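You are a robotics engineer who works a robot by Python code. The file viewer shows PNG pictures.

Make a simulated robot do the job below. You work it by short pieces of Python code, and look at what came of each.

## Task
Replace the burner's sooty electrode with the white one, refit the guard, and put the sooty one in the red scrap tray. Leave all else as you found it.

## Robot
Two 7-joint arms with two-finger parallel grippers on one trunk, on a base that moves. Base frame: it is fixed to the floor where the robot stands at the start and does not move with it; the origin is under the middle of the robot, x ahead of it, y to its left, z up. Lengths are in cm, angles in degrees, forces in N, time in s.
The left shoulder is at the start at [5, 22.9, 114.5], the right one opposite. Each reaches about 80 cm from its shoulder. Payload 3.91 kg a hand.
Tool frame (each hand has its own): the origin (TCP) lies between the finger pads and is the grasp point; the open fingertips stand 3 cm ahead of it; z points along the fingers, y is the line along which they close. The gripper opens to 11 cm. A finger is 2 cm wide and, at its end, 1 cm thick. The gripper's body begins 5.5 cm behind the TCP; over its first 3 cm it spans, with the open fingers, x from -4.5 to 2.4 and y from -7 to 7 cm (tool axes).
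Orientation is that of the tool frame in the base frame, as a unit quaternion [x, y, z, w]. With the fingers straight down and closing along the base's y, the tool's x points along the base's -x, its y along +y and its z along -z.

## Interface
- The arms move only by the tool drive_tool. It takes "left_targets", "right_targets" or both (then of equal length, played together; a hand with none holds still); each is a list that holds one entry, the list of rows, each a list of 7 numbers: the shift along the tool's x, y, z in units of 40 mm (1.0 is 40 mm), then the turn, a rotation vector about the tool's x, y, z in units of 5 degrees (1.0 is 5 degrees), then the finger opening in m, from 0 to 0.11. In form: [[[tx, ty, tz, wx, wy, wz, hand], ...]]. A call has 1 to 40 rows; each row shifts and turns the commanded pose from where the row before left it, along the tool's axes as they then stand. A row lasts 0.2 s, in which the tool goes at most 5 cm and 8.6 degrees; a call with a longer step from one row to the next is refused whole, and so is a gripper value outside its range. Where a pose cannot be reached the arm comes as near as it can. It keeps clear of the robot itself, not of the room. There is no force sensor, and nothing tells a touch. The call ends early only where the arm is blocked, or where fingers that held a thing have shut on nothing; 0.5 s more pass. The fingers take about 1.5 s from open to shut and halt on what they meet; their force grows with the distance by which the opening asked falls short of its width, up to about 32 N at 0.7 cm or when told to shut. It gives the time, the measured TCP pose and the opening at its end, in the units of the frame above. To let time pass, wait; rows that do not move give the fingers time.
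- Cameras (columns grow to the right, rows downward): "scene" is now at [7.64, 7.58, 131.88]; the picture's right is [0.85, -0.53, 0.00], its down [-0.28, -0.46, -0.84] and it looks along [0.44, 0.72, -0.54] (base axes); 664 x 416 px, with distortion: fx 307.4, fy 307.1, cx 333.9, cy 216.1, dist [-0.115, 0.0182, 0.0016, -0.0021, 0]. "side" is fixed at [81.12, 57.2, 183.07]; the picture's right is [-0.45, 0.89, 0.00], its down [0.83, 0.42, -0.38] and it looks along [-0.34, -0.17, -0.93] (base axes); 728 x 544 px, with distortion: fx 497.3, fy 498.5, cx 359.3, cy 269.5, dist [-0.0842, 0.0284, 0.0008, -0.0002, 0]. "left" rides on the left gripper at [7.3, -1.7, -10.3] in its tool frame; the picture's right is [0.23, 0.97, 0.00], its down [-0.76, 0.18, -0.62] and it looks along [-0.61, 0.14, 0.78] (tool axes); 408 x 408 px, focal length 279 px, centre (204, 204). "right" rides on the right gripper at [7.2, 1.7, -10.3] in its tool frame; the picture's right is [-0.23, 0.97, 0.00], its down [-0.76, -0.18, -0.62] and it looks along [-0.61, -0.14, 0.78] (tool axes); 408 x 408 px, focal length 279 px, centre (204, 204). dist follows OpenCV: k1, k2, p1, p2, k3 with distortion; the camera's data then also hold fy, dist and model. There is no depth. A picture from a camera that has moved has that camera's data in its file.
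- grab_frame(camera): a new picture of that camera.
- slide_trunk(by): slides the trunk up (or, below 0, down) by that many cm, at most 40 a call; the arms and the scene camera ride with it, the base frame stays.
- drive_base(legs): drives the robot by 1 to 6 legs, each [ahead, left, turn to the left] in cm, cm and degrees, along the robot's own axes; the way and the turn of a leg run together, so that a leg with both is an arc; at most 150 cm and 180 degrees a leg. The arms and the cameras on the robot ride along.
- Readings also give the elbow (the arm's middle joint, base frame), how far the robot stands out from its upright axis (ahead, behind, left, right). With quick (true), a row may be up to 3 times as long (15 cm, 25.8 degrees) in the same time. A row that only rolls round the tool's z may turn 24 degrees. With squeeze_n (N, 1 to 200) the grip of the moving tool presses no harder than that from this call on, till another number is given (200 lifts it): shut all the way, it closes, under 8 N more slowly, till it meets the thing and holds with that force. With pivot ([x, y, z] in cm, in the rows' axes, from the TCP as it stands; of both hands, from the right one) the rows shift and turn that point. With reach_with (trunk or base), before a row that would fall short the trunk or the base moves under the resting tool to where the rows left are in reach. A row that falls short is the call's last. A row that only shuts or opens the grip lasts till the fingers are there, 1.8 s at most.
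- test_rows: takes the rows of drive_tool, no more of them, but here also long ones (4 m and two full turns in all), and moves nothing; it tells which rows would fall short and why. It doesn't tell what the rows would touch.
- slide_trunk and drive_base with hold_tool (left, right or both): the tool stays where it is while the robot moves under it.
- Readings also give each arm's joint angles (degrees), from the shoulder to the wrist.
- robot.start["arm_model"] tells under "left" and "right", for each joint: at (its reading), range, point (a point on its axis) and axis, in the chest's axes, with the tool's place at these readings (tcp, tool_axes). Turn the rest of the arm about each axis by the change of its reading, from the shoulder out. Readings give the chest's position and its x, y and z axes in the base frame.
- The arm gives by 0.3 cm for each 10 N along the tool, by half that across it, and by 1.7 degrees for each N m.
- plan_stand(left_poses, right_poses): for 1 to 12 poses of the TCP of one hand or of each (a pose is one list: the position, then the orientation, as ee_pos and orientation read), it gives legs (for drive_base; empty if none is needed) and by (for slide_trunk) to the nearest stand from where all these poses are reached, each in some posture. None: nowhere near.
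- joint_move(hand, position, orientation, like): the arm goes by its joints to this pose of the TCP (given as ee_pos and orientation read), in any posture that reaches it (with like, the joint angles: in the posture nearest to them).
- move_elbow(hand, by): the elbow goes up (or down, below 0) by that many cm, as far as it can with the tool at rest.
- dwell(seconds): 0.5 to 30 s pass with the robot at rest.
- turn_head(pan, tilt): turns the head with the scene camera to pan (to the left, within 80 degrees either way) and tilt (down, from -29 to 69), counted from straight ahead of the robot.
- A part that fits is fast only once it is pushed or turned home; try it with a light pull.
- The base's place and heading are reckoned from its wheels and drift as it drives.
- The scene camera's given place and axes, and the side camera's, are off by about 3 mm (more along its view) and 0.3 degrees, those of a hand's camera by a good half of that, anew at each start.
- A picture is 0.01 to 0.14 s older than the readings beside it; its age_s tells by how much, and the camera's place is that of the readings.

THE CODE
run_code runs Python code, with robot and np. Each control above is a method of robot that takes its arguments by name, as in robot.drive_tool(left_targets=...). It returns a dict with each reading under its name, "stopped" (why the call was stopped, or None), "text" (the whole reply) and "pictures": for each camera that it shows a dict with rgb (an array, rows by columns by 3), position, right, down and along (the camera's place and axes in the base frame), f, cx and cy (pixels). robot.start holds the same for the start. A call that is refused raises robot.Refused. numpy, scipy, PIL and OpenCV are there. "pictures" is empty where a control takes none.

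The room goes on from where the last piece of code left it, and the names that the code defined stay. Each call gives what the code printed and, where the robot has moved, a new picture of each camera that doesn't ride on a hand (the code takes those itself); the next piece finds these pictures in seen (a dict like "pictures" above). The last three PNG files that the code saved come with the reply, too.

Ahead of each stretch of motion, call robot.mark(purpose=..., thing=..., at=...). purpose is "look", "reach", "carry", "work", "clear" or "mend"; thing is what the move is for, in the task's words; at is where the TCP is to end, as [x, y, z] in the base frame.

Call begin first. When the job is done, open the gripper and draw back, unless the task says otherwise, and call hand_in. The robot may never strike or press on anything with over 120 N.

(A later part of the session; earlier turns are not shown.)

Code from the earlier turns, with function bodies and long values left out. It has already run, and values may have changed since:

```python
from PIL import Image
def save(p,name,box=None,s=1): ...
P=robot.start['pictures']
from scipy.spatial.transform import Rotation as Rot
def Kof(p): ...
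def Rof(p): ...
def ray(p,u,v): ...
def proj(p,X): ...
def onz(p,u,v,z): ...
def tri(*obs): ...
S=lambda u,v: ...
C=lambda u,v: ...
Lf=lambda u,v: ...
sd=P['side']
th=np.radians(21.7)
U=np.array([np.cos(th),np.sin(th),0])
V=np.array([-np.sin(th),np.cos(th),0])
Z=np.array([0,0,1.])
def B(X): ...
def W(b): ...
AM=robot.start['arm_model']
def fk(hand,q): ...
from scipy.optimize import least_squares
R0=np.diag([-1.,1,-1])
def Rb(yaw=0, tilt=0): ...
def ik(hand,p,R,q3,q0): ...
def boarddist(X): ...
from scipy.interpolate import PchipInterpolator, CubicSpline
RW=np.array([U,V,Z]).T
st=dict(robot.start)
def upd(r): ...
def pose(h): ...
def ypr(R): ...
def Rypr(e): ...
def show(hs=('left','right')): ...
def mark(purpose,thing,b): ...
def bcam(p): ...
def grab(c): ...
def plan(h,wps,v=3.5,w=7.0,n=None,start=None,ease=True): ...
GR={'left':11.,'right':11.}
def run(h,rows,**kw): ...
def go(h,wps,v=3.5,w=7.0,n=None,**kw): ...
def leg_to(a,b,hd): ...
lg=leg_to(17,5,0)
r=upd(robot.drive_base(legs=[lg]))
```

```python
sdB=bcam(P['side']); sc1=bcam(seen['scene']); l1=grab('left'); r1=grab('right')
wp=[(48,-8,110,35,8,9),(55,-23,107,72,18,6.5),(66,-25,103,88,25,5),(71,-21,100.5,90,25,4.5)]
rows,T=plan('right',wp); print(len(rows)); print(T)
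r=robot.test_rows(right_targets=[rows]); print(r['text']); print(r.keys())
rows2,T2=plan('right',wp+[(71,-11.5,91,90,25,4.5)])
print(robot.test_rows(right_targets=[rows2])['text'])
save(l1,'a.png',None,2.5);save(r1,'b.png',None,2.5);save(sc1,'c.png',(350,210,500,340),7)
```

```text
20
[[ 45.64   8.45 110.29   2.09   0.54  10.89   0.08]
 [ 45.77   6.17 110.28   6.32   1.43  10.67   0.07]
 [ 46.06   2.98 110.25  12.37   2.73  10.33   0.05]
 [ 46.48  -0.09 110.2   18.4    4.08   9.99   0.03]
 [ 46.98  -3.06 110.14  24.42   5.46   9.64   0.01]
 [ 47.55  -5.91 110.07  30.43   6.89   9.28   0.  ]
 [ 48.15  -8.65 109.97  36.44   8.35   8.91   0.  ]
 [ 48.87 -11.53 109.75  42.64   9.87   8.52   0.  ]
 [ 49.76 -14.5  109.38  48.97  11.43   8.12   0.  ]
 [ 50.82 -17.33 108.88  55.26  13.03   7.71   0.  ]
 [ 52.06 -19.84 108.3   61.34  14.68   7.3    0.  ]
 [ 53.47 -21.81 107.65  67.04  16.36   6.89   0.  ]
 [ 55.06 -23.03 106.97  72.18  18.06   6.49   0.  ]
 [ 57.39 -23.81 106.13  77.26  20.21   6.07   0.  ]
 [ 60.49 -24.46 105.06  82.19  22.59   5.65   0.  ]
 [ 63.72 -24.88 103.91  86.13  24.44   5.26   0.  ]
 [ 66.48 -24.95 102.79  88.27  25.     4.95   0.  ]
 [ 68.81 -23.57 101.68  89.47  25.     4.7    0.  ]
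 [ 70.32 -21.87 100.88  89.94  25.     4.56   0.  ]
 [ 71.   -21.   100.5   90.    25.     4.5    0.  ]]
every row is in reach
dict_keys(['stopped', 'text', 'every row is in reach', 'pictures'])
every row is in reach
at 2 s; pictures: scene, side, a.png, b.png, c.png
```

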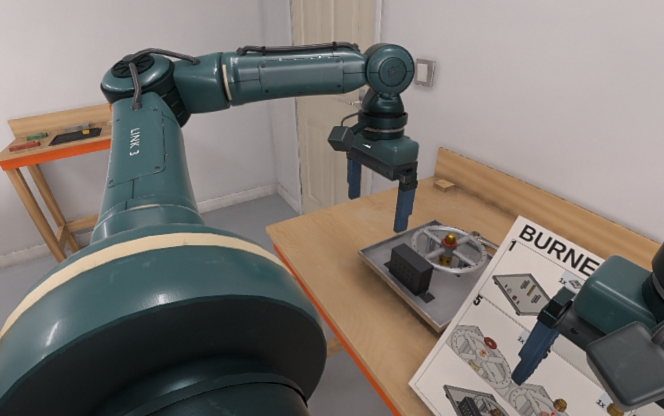

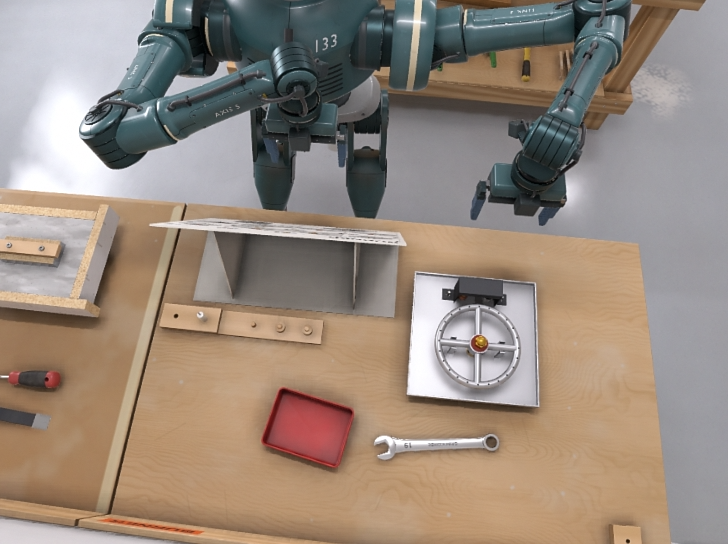

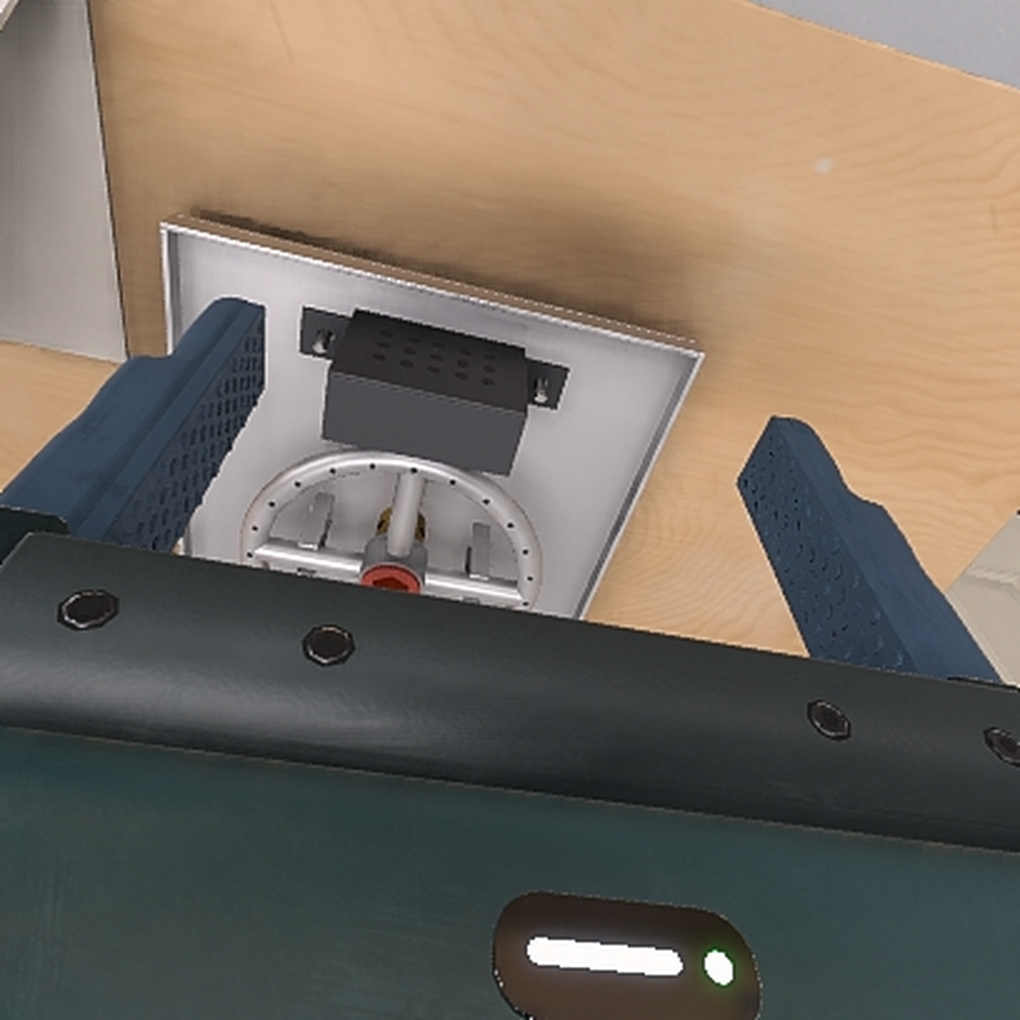

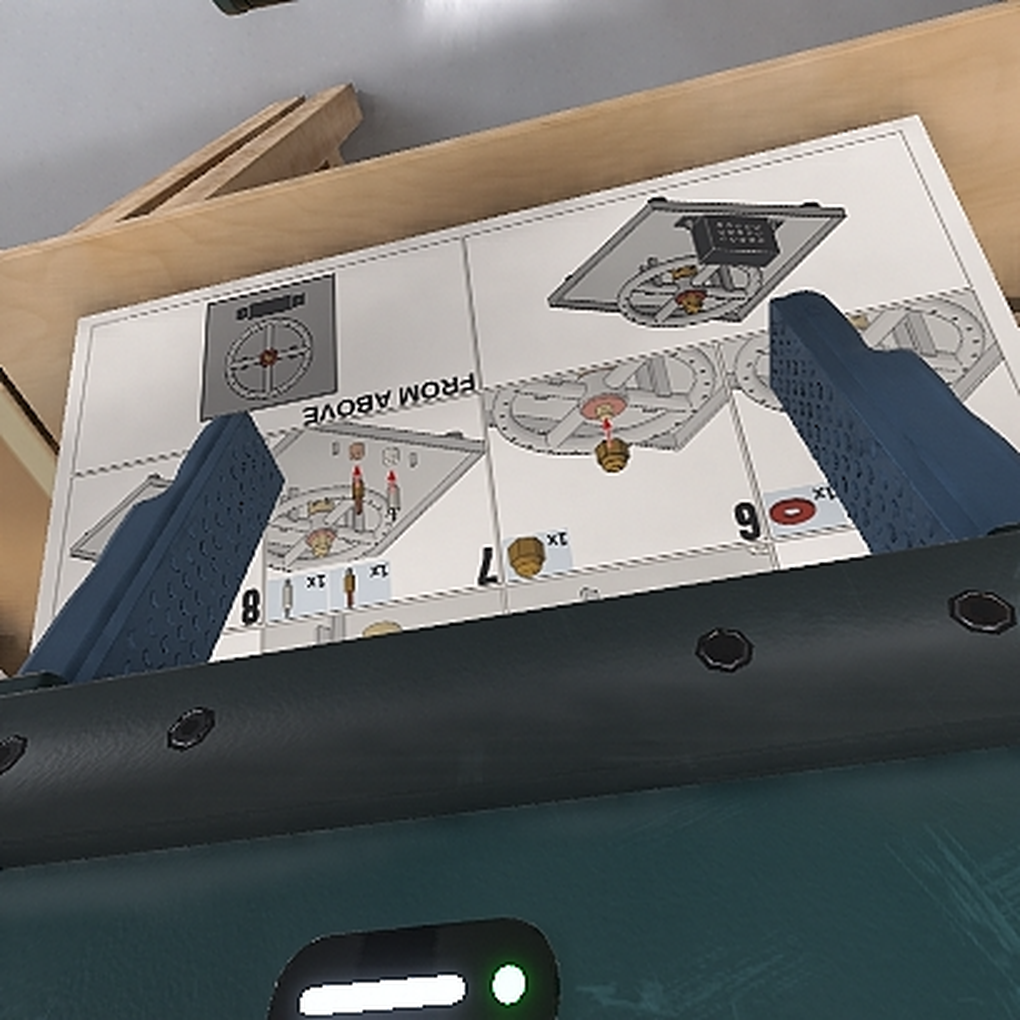

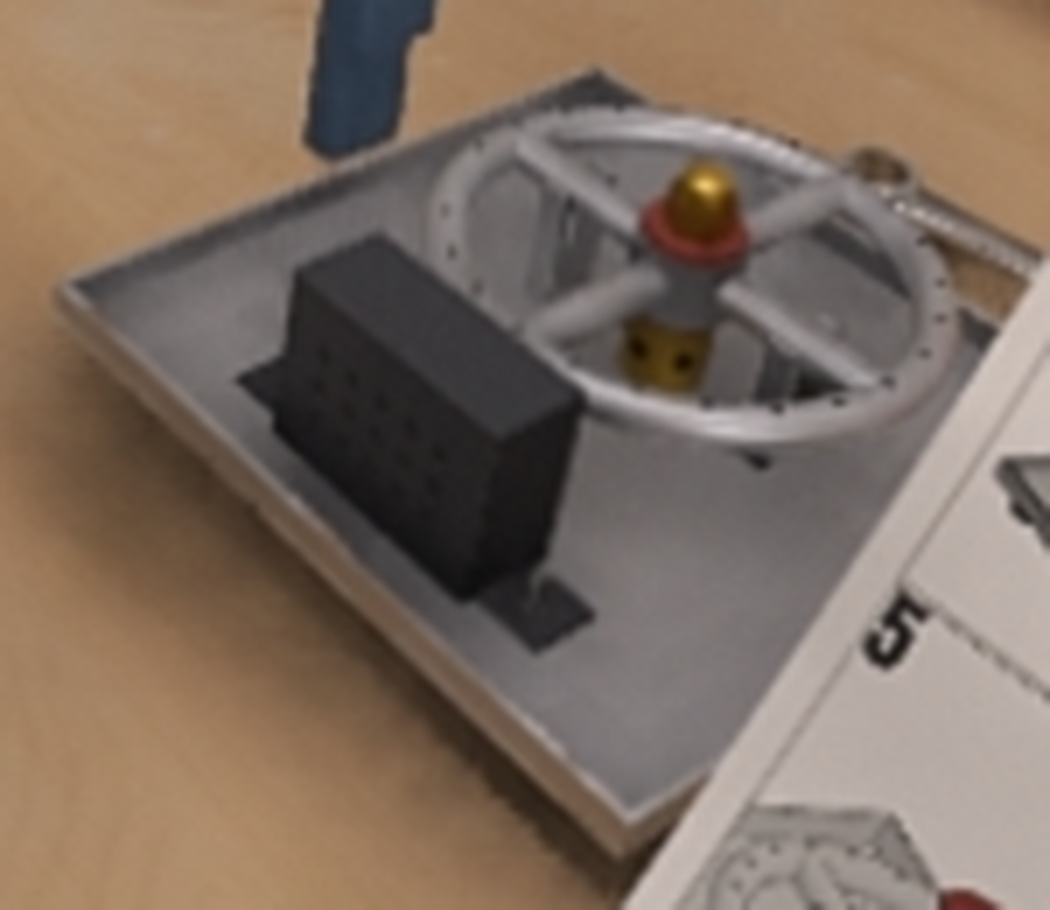

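```python
im=Image.fromarray(r1['rgb']).crop((95,160,205,255)).rotate(180).resize((1100,950),Image.LANCZOS); im.save('a.png')
save(l1,'b.png',(110,110,240,200),8)
S=lambda u,v:(sdB,390+u/6,250+v/6)
L1=lambda u,v:(l1,u/2.5,v/2.5)
C1=lambda u,v:(sc1,350+u/7,210+v/7)
print('guard FL',tri(S(677,183),L1(527,407),C1(298,272)))
print('guard BL',tri(S(677,275),L1(511,473),C1(378,232)))
print('guard FR',tri(S(415,168),L1(329,371),C1(500,440)))
print('guard BR',tri(S(413,260),L1(322,437),C1(587,395)))
print('pan FL',tri(S(878,194),L1(705,353),C1(55,288)))
print('pan FR',tri(S(150,128),L1(161,222),C1(628,825)))
print('board BL,BR',onz(r1,917/2.5,115/2.5,84.3),onz(r1,79/2.5,318/2.5,84.3))
print('stand',tri((sdB,395,317),L1(128,362)))
```

```text
guard FL (array([59.97, 47.85, 93.46]), array([0.2 , 0.36, 0.34]))
guard BL (array([63.17, 47.87, 93.61]), array([0.24, 0.47, 0.31]))
guard FR (array([60.16, 39.62, 93.23]), array([0.37, 0.5 , 0.18]))
guard BR (array([63.35, 39.56, 93.33]), array([0.35, 0.5 , 0.2 ]))
pan FL (array([57.75, 56.12, 88.39]), array([0.26, 0.49, 0.46]))
pan FR (array([57.58, 31.36, 88.15]), array([0.43, 0.55, 0.18]))
board BL,BR [48.32 28.17 84.3 ] [ 48.32 -15.44  84.3 ]
stand (array([66.68, 28.09, 85.37]), array([0.39, 0.39]))
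at 2 s; pictures: a.png, b.png
```

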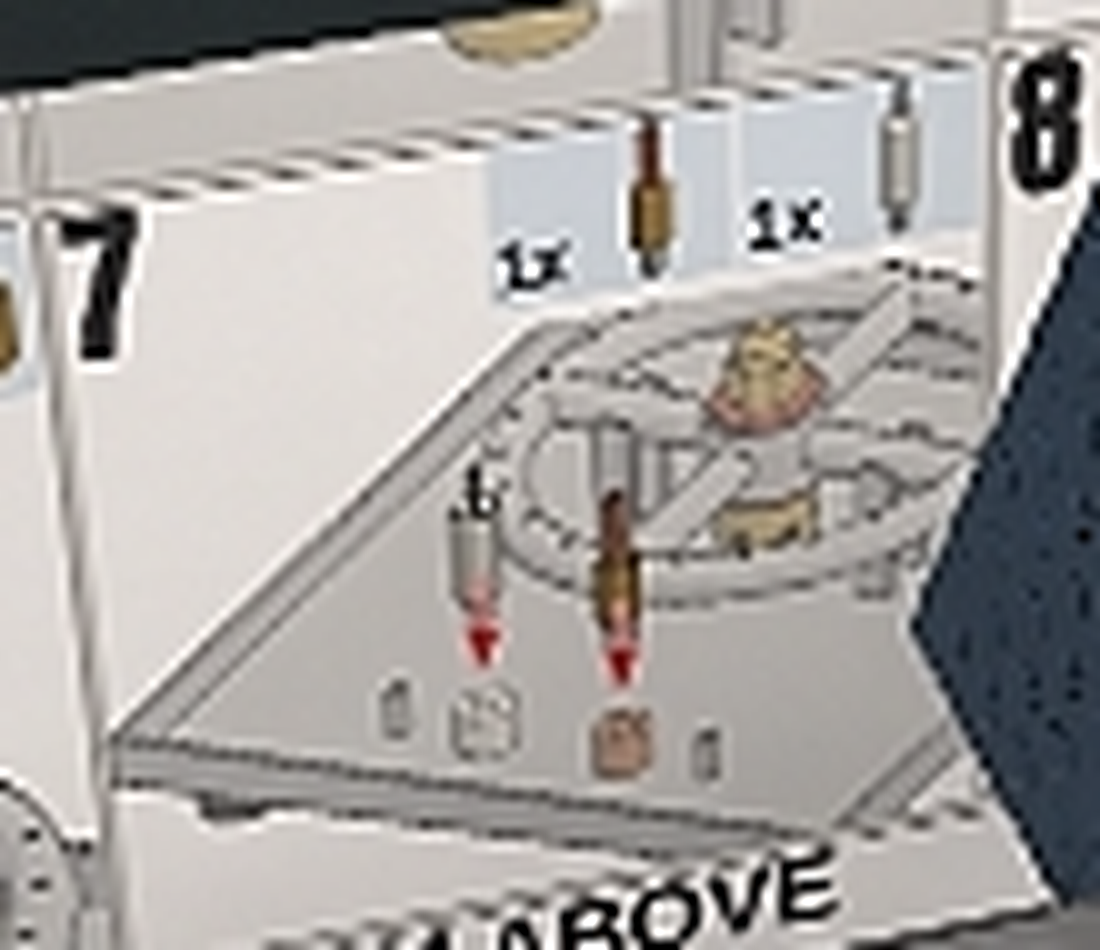

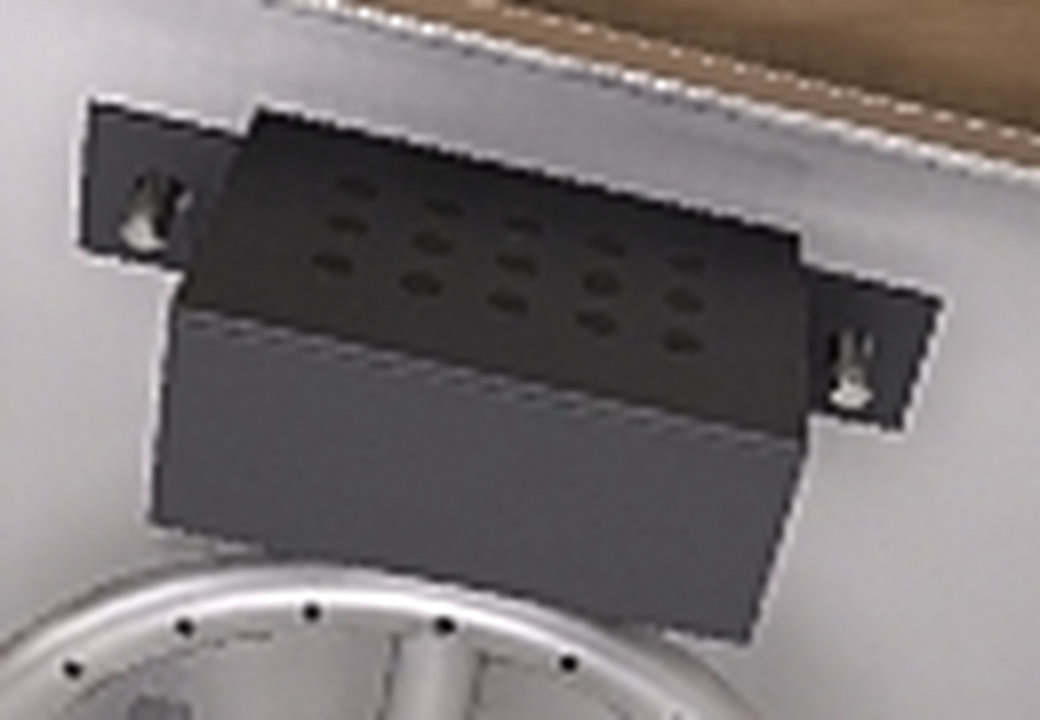

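```python
wp=[(48,-8,110,35,8,9),(55,-23,107,72,18,6.5),(66,-24.5,102.5,88,25,5),(71,-20,99,90,25,4.5)]
mark('reach','white electrode',[71,-11.3,91])
go('right',wp,v=4,w=7.5)
w1=grab('right'); save(w1,'a.png',None,2.5); show()
```

```text
t 6.6 stopped None chest [ 17.03   5.33 114.57] [14.05, 11.29, 21.6]
right [ 71.1  -20.07  99.09] [89.77 24.93  0.35] grip 4.4 elbow [ 43.54 -39.64 110.66] [77.9, 48.4, -67.3, 77.5, 101.2, -89.9, -61.1]
t 6.6 stopped None chest [ 17.03   5.33 114.57] [14.05, 11.29, 21.6]
left [ 53.14  45.73 108.67] [ 0.09 -0.    0.  ] grip 11.0 elbow [ 25.57  57.27 125.29] [-7.9, 110.1, 19.2, 110.6, 112.4, -92.6, 25.9]
right [ 71.1  -20.07  99.09] [89.77 24.93  0.35] grip 4.4 elbow [ 43.54 -39.64 110.66] [77.9, 48.4, -67.3, 77.5, 101.2, -89.9, -61.1]
at 7 s; pictures: scene, side, a.png
```

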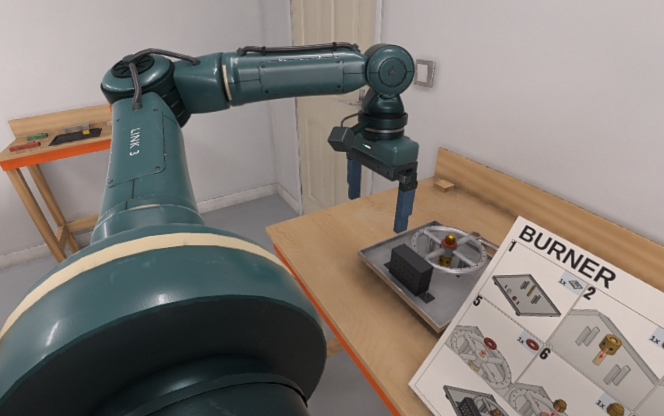

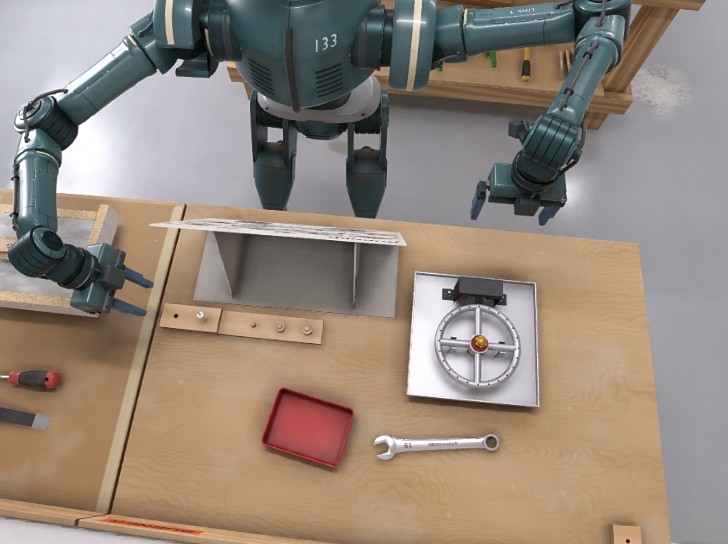

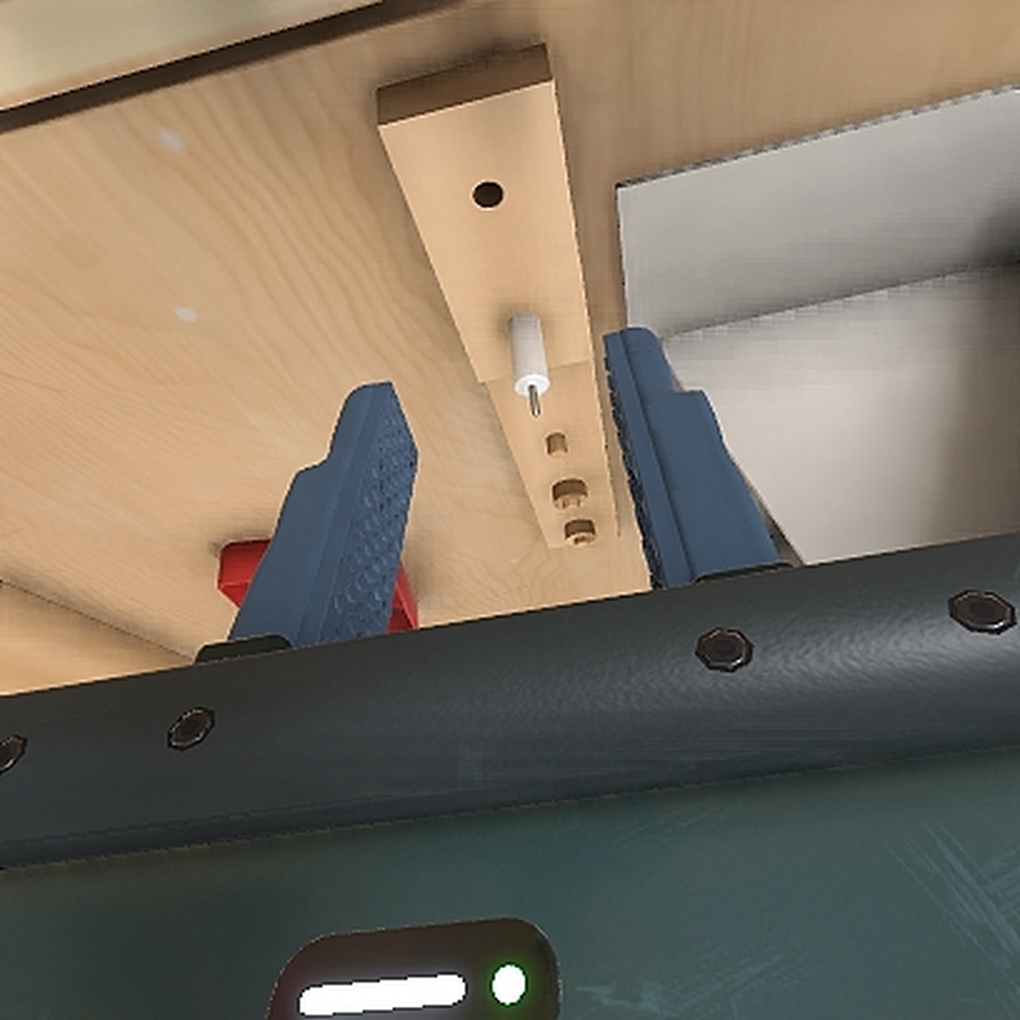

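```python
from PIL import ImageDraw
def zoom(p,name,box,s=8,pts=None,gamma=1.0,grid=10):
    a=np.asarray(p['rgb']).astype(float)/255
    im=Image.fromarray((a**gamma*255).astype(np.uint8)).crop(box); im=im.resize((im.width*s,im.height*s),Image.BICUBIC); d=ImageDraw.Draw(im)
    for u in range(-(-box[0]//grid)*grid,box[2],grid): d.line([((u-box[0])*s,0),((u-box[0])*s,8)],fill='yellow'); d.text(((u-box[0])*s+2,8),str(u),fill='yellow')
    for v in range(-(-box[1]//grid)*grid,box[3],grid): d.line([(0,(v-box[1])*s),(8,(v-box[1])*s)],fill='yellow'); d.text((10,(v-box[1])*s-4),str(v),fill='yellow')
    if pts is not None:
        for u,v in proj(p,pts):
            x,y=(u-box[0])*s,(v-box[1])*s; d.ellipse([x-1.5,y-1.5,x+1.5,y+1.5],fill='red')
    im.save(name)
def circ(c,r,n=24): t=np.linspace(0,2*np.pi,n,endpoint=False); return np.array(c)+np.c_[r*np.cos(t),r*np.sin(t),0*t]
S2=lambda u,v:(sdB,160+u/14,295+v/14)
W1=lambda u,v:(w1,u/2.5,v/2.5)
print('top',tri(S2(562,274),W1(532,384)))
print('hole',tri(S2(224,294),W1(488,194)))
print('tip',tri(S2(530,245),W1(536,415)))
print('c1',tri(S2(62,115),W1(554,81)))
print('c2',tri(S2(-5,438),W1(379,125)))
print('c3',tri(S2(858,187),W1(591,360)))
print('c4',tri(S2(795,525),W1(481,383)))
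print('standR',tri(S2(462,75),W1(616,186)))
zoom(w1,'a.png',(180,110,245,175),14)
```

```text
top (array([ 71.16, -10.68,  89.9 ]), array([0.24, 0.24]))
hole (array([ 71.12, -16.62,  87.07]), array([0.21, 0.21]))
tip (array([ 71.17, -10.71,  91.28]), array([0.24, 0.24]))
c1 (array([ 68.67, -19.58,  87.2 ]), array([0.18, 0.18]))
c2 (array([ 73.5 , -19.54,  87.  ]), array([0.18, 0.18]))
c3 (array([68.78, -7.63, 87.06]), array([0.34, 0.34]))
c4 (array([73.64, -7.61, 86.95]), array([0.18, 0.18]))
standR (array([ 67.06, -14.42,  85.46]), array([0.25, 0.25]))
at 7 s; pictures: a.png
```

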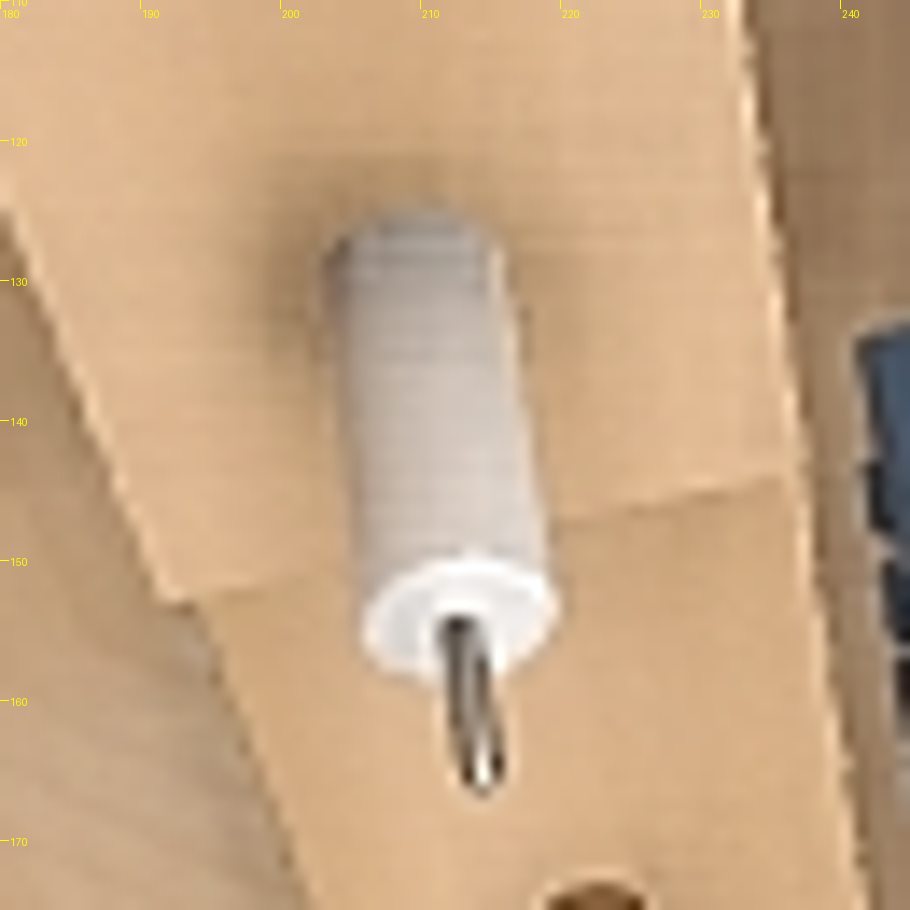

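```python
print(onz(w1,212.8,154.2,89.9))
go('right',[(71.4,-13.3,94.6,90,25,3.6)],v=3.5)
w2=grab('right'); save(w2,'a.png',None,2.5)
print(proj(w2,[[71.4,-10.68,89.9]]))
u,v=proj(w2,[[71.4,-10.68,89]])[0].astype(int)
zoom(w2,'b.png',(u-40,v-40,u+40,v+40),12)
```

```text
[ 71.4 -10.7  89.9]
t 8.0 stopped None chest [ 17.03   5.34 114.52] [14.05, 11.29, 21.6]
right [ 71.19 -13.2   94.51] [90.07 24.9  -0.3 ] grip 3.71 elbow [ 45.7  -37.02 108.26] [74.7, 42.3, -70.7, 80.4, 97.4, -81.7, -54.7]
[[203.96 145.66]]
at 8 s; pictures: scene, side, a.png, b.png
```

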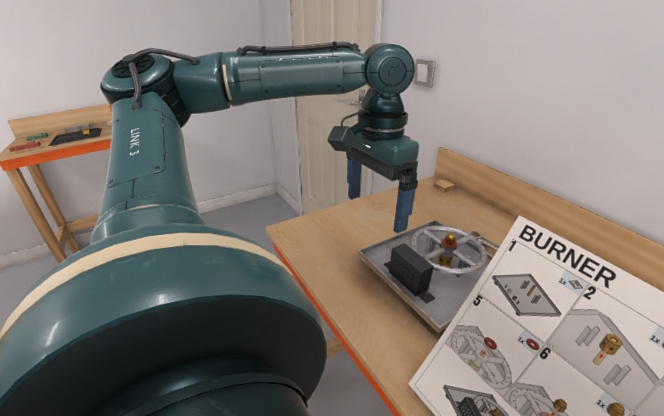

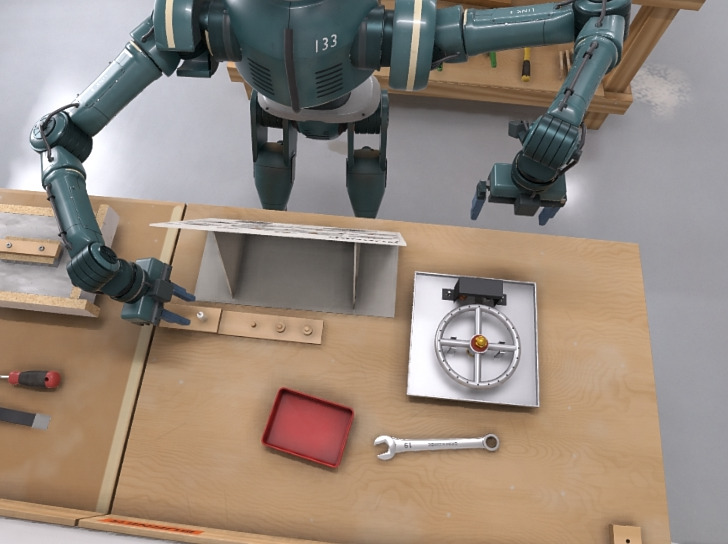

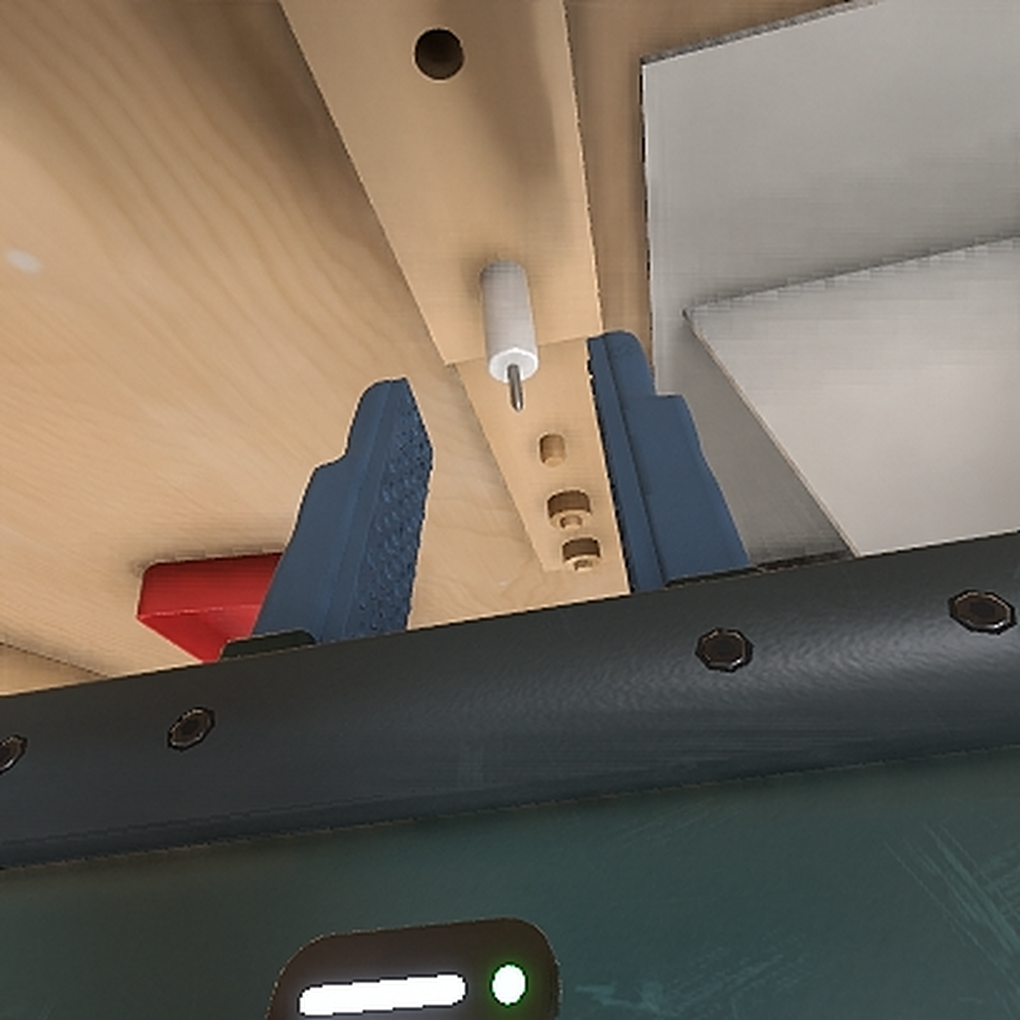

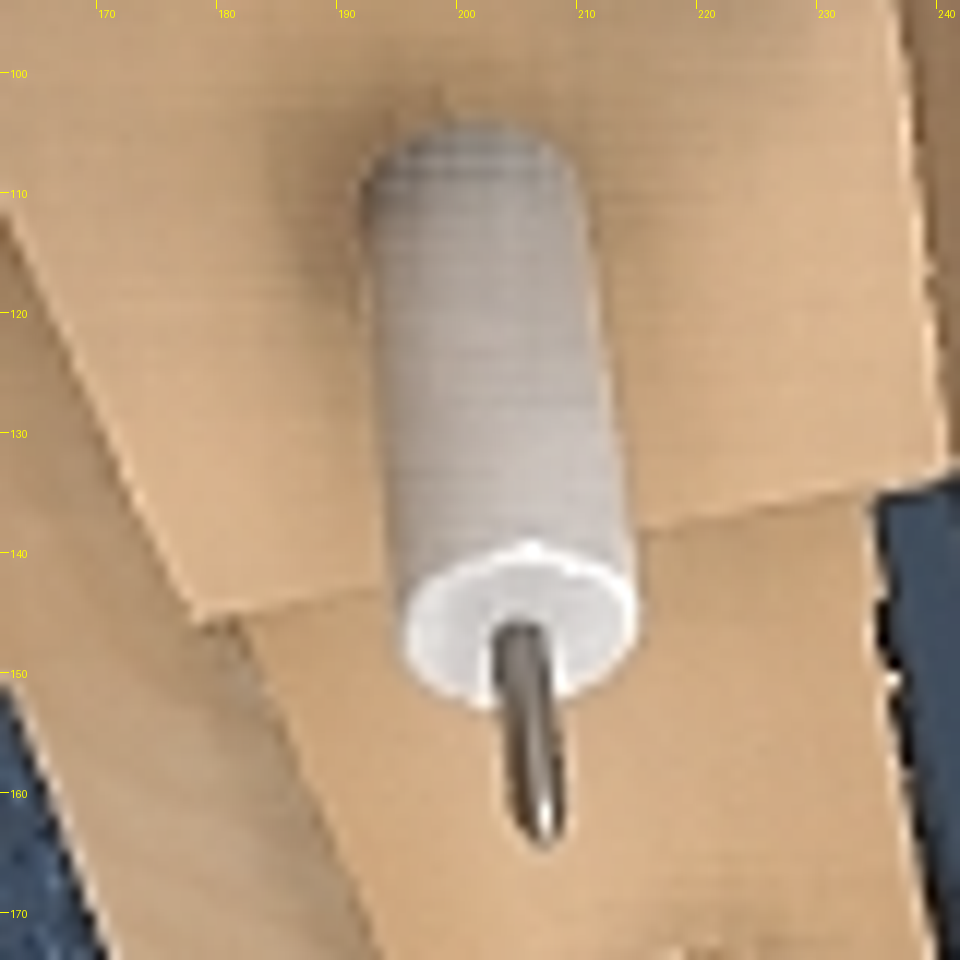

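```python
W2=lambda u,v:(w2,u/2.5,v/2.5)
print('top',tri((w1,212.8,154.2),(w2,205.4,146.3)))
print('hole',tri(W1(488,194),W2(439,54)))
print('c3',tri(W1(591,360),W2(603,333)),'c4',tri(W1(481,383),W2(446,365)))
print('standR',tri(W1(616,186),W2(642,66)))
for z in (89.7,89.9,90.1): print(onz(w2,205.4,146.3,z),onz(w1,212.8,154.2,z))
def tcam(p,pr):
    q=dict(p); t,R=pr
    q['position']=R.T@(p['position']-t)
    for k in('right','down','along'): q[k]=R.T@p[k]
    return q
tR=tcam(w2,pose('right')); print(tR['position'],Rof(tR))
for w in (3.71,4.4,11.0):
    print(w,(proj(tR,[[1,-w/2,3],[-1,-w/2,3],[1,w/2,3],[-1,w/2,3]])*2.5).round(0).tolist())
def fpts(w): return np.array([[x,s*w/2,z] for s in(-1,1) for x in(-1,1) for z in (3,2,1,0,-1)])
zoom(tR,'a.png',(130,120,280,250),7,fpts(3.71),gamma=.7)
t2=dict(tR);t2['rgb']=r1['rgb']; zoom(t2,'b.png',(50,100,370,270),4,fpts(11.0),gamma=.7)
```

```text
top (array([71.58, -8.71, 88.4 ]), array([0.01, 0.01]))
hole (array([ 71.36, -16.23,  86.46]), array([0.02, 0.02]))
c3 (array([69.04, -8.33, 87.54]), array([0.09, 0.09])) c4 (array([73.91, -7.19, 86.58]), array([0.02, 0.02]))
standR (array([ 67.15, -13.7 ,  84.52]), array([0.05, 0.05]))
[ 71.36 -10.34  89.7 ] [ 71.42 -10.44  89.7 ]
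[ 71.33 -10.59  89.9 ] [ 71.4 -10.7  89.9]
[ 71.29 -10.84  90.1 ] [ 71.37 -10.97  90.1 ]
[  7.33   1.62 -10.38] [[-0.23  0.97  0.  ]
 [-0.76 -0.18 -0.62]
 [-0.61 -0.14  0.78]]
3.71 [[419.0, 373.0], [446.0, 449.0], [592.0, 336.0], [606.0, 418.0]]
4.4 [[404.0, 376.0], [431.0, 452.0], [609.0, 332.0], [622.0, 415.0]]
11.0 [[261.0, 407.0], [298.0, 478.0], [775.0, 297.0], [775.0, 385.0]]
at 8 s; pictures: a.png, b.png
```

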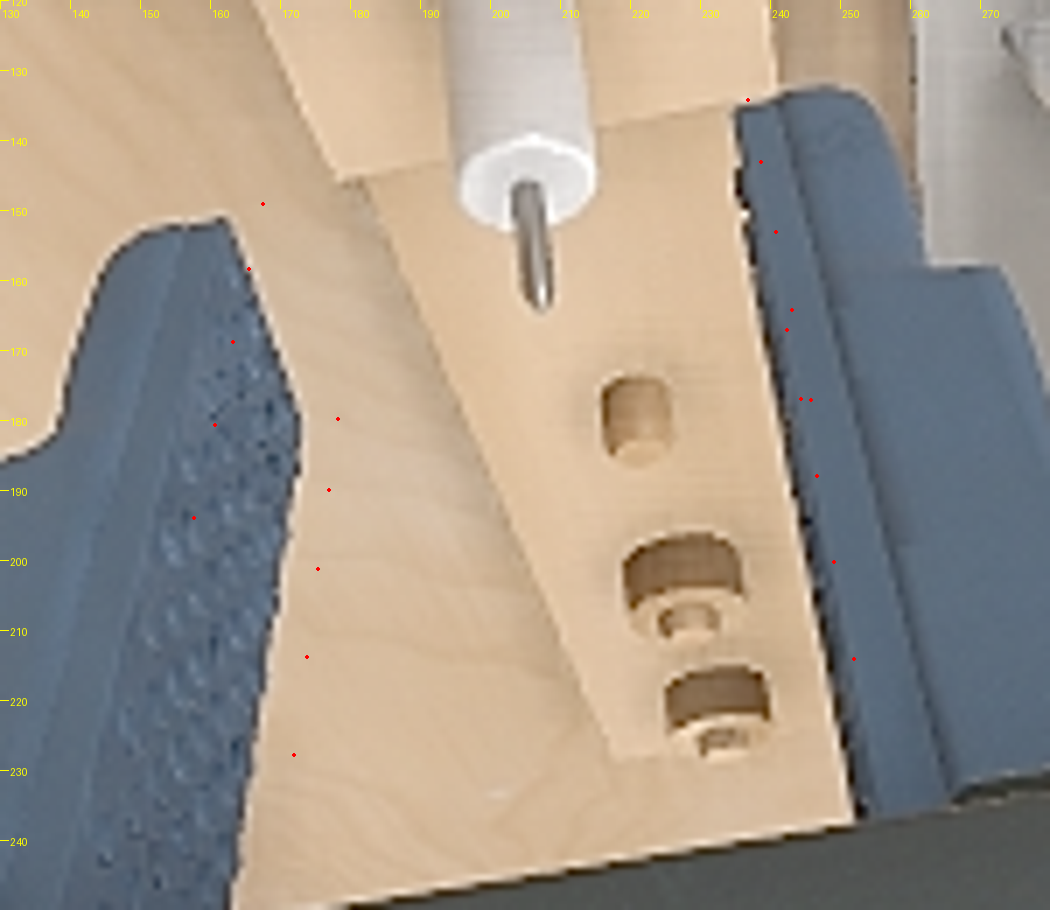

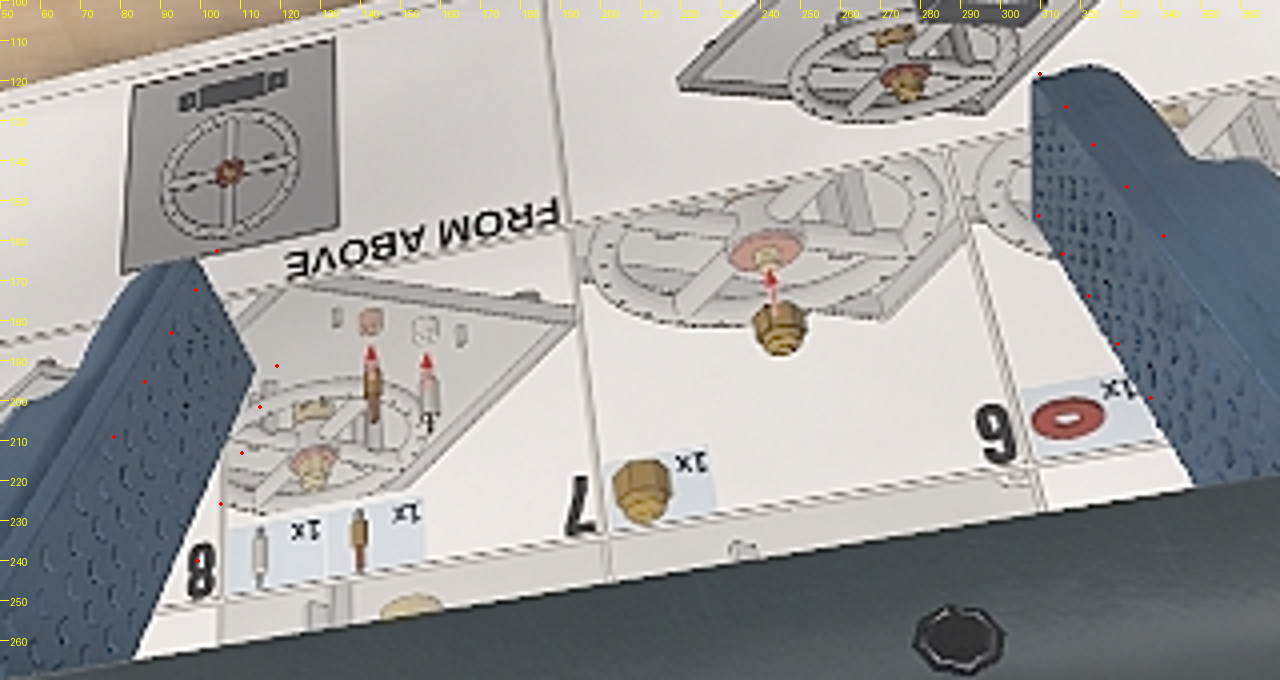

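```python
OFF={'right':np.array([0,0.2,0]),'left':np.zeros(3)}
def fixcam(p,h,tc):
    q=dict(p); R=Rof(p).T@Rof(tc); q['position']=p['position']+R@OFF[h]; return q
w1c,w2c=fixcam(w1,'right',tR),fixcam(w2,'right',tR)
for z in (86.5,86.75,87.0,87.25):
    s=[onz(*S2(*x),z) for x in((62,115),(-5,438),(858,187),(795,525),(224,294))]
    a=[onz(w1c,x[0]/2.5,x[1]/2.5,z) for x in((554,81),(379,125),(591,360),(481,383),(488,194))]
    b=[onz(w2c,x[0]/2.5,x[1]/2.5,z) for x in((603,333),(446,365),(439,54))]
    n=np.linalg.norm
    print(z,'side',np.array([n(s[0]-s[2]),n(s[1]-s[3]),n(s[0]-s[1]),n(s[2]-s[3]),n((s[2]+s[3])/2-s[4])]),'w1',np.array([n(a[0]-a[2]),n(a[1]-a[3]),n(a[0]-a[1]),n(a[2]-a[3]),n((a[2]+a[3])/2-a[4])]),'w2',np.array([n(b[0]-b[1]),n((b[0]+b[1])/2-b[2])]))
    print('   hole',a[4],b[2],'base near edge',onz(w1c,209.3,125,z),onz(w2c,200.5,104.2,z))
```

```text
86.5 side [12.08 11.98  4.93  5.09  9.06] w1 [12.13 12.19  4.96  4.81  9.17] w2 [5.03 9.21]
   hole [ 71.18 -16.26  86.5 ] [ 71.13 -16.26  86.5 ] base near edge [ 71.12 -10.77  86.5 ] [ 71.11 -10.76  86.5 ]
86.75 side [12.05 11.95  4.92  5.08  9.04] w1 [11.97 12.03  4.89  4.75  9.05] w2 [4.94 9.05]
   hole [ 71.15 -16.46  86.75] [ 71.1  -16.4   86.75] base near edge [ 71.1  -11.04  86.75] [ 71.07 -11.    86.75]
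87.0 side [12.02 11.92  4.9   5.07  9.01] w1 [11.81 11.86  4.83  4.68  8.93] w2 [4.86 8.89]
   hole [ 71.13 -16.65  87.  ] [ 71.07 -16.54  87.  ] base near edge [ 71.07 -11.31  87.  ] [ 71.04 -11.23  87.  ]
87.25 side [11.99 11.89  4.89  5.05  8.99] w1 [11.65 11.7   4.76  4.62  8.8 ] w2 [4.77 8.72]
   hole [ 71.1  -16.85  87.25] [ 71.04 -16.68  87.25] base near edge [ 71.05 -11.58  87.25] [ 71.01 -11.47  87.25]
at 8 s; pictures: none, as the robot has not moved
```

```python
CMD={'right':(np.array([71.28,-13.24,94.54]),Rypr([90.08,24.98,-0.22])),'left':pose('left')}
def rows_for(h,wps,v=3.5,w=7.0,n=None,start=None,ease=True):
    s=start or (*CMD[h],GR[h]); rows,T=plan(h,wps,v,w,n,s,ease); k=T[-1]
    return rows,(k[:3].copy(),Rypr(k[[3,4,6]]),k[5])
def seq(h,*parts,start=None):
    s=start or (*CMD[h],GR[h]); rows=[]
    for p in parts:
        if isinstance(p,(int,float)): rows+=[[0.]*6+[p/100]]; s=(s[0],s[1],p)
        else:
            p=p if isinstance(p,dict) else dict(wps=p)
            r,s=rows_for(h,start=s,**p); rows+=r
    return rows,s
def go(h,*parts,**kw):
    rows,s=seq(h,*parts); r=run(h,rows,**kw)
    CMD[h]=s[:2] if not r['stopped'] else pose(h)
    p,R=pose(h); print(' rows',len(rows),'err',p-s[0],ypr(R)-ypr(s[1]))
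    if r['stopped']: print(r['text'])
    return r
go('right',dict(wps=[(71.12,-11.22,90.7,90,25,3.6)],v=2.0))
w3=fixcam(grab('right'),'right',tR)
zoom(w3,'a.png',(130,120,280,260),7,np.r_[circ([71.12,-10.38,89.7],.6),circ([71.12,-10.38,86.7],.6)])
```

```text
t 9.4 stopped None chest [ 17.03   5.34 114.52] [14.05, 11.29, 21.6]
right [ 71.02 -11.25  90.49] [90.07 24.9  -0.3 ] grip 3.71 elbow [ 46.12 -36.4  106.88] [70.8, 40.1, -71.9, 80.2, 94.6, -77.4, -54.2]
 rows 5 err [-0.1  -0.03 -0.21] [ 0.07 -0.1  -0.3 ]
at 9 s; pictures: scene, side, a.png
```

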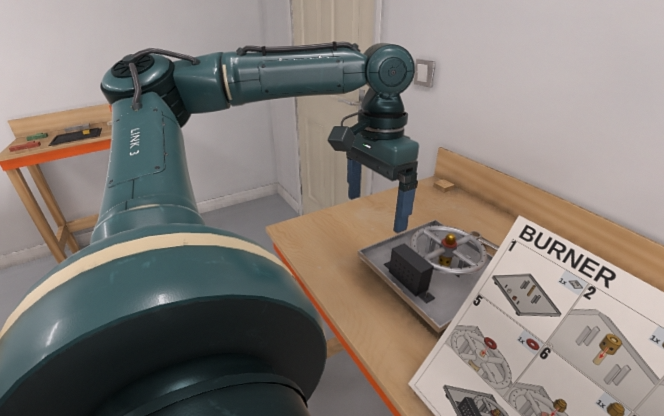

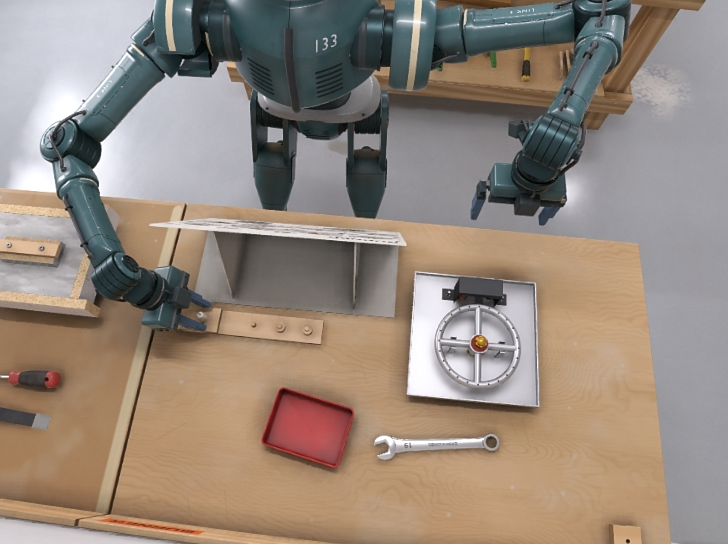

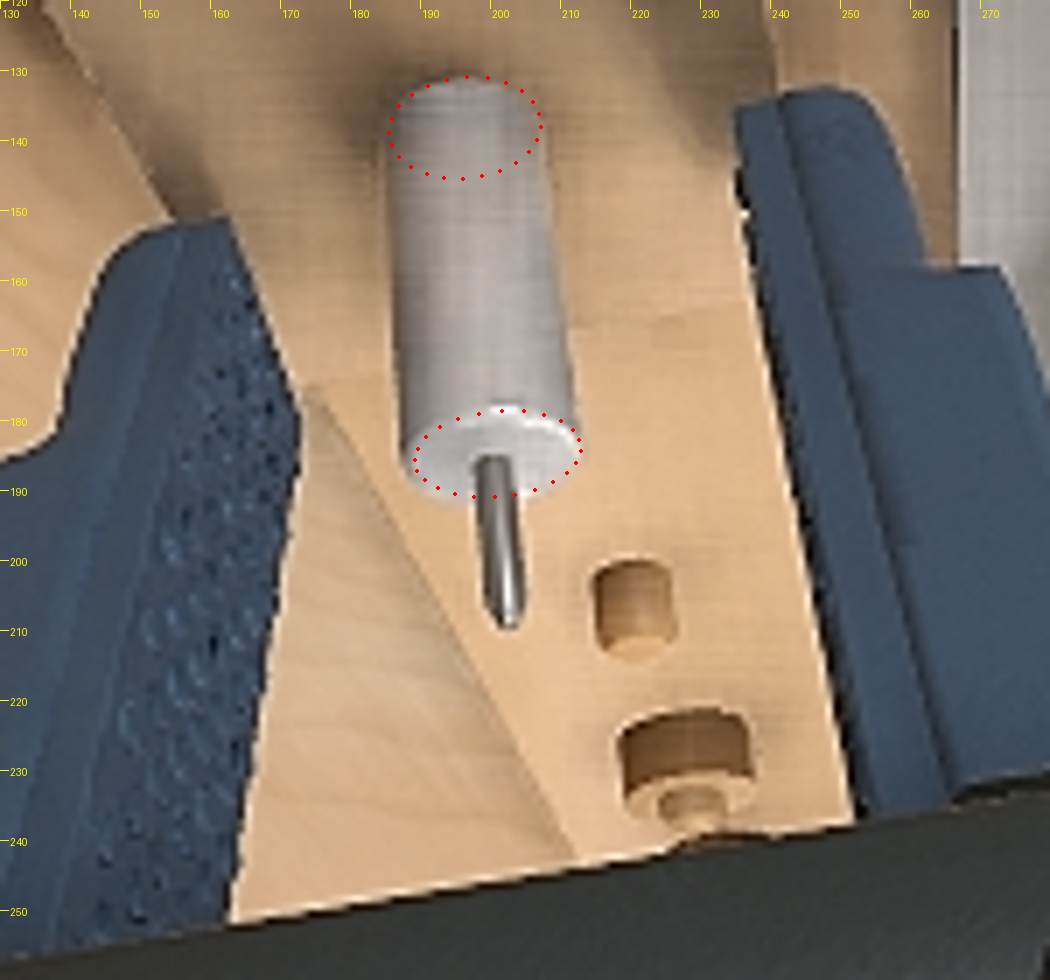

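```python
go('right',dict(wps=[(71.22,-11.22,90.72,90,25,2.6)],n=1),0.0)
w4=fixcam(grab('right'),'right',tR); pg=pose('right')
mark('carry','white electrode',[71.2,-11.2,94.2])
go('right',dict(wps=[(71.22,-11.22,94.2,90,25,0)],v=1.5))
w5=fixcam(grab('right'),'right',tR)
zoom(w4,'a.png',(150,100,260,230),8,np.r_[circ([71.12,-10.38,89.7],.6),circ([71.12,-10.38,86.7],.6)])
zoom(w5,'b.png',(140,70,270,230),7)
```

```text
t 10.3 stopped None chest [ 17.04   5.34 114.52] [14.05, 11.29, 21.6]
right [ 71.04 -11.26  90.68] [90.08 25.05 -0.33] grip 1.16 elbow [ 46.37 -35.99 106.77] [70.9, 39.9, -71.8, 80.0, 94.6, -77.6, -54.1]
 rows 2 err [-0.18 -0.04 -0.04] [ 0.08  0.05 -0.33]
t 11.7 stopped None chest [ 17.03   5.34 114.58] [14.05, 11.29, 21.6]
right [ 71.18 -11.27  94.24] [89.98 25.04 -0.31] grip 1.16 elbow [ 46.55 -36.29 108.76] [74.9, 40.4, -71.9, 81.0, 96.8, -80.3, -52.4]
 rows 5 err [-0.04 -0.05  0.04] [-0.02  0.04 -0.31]
at 12 s; pictures: scene, side, a.png, b.png
```

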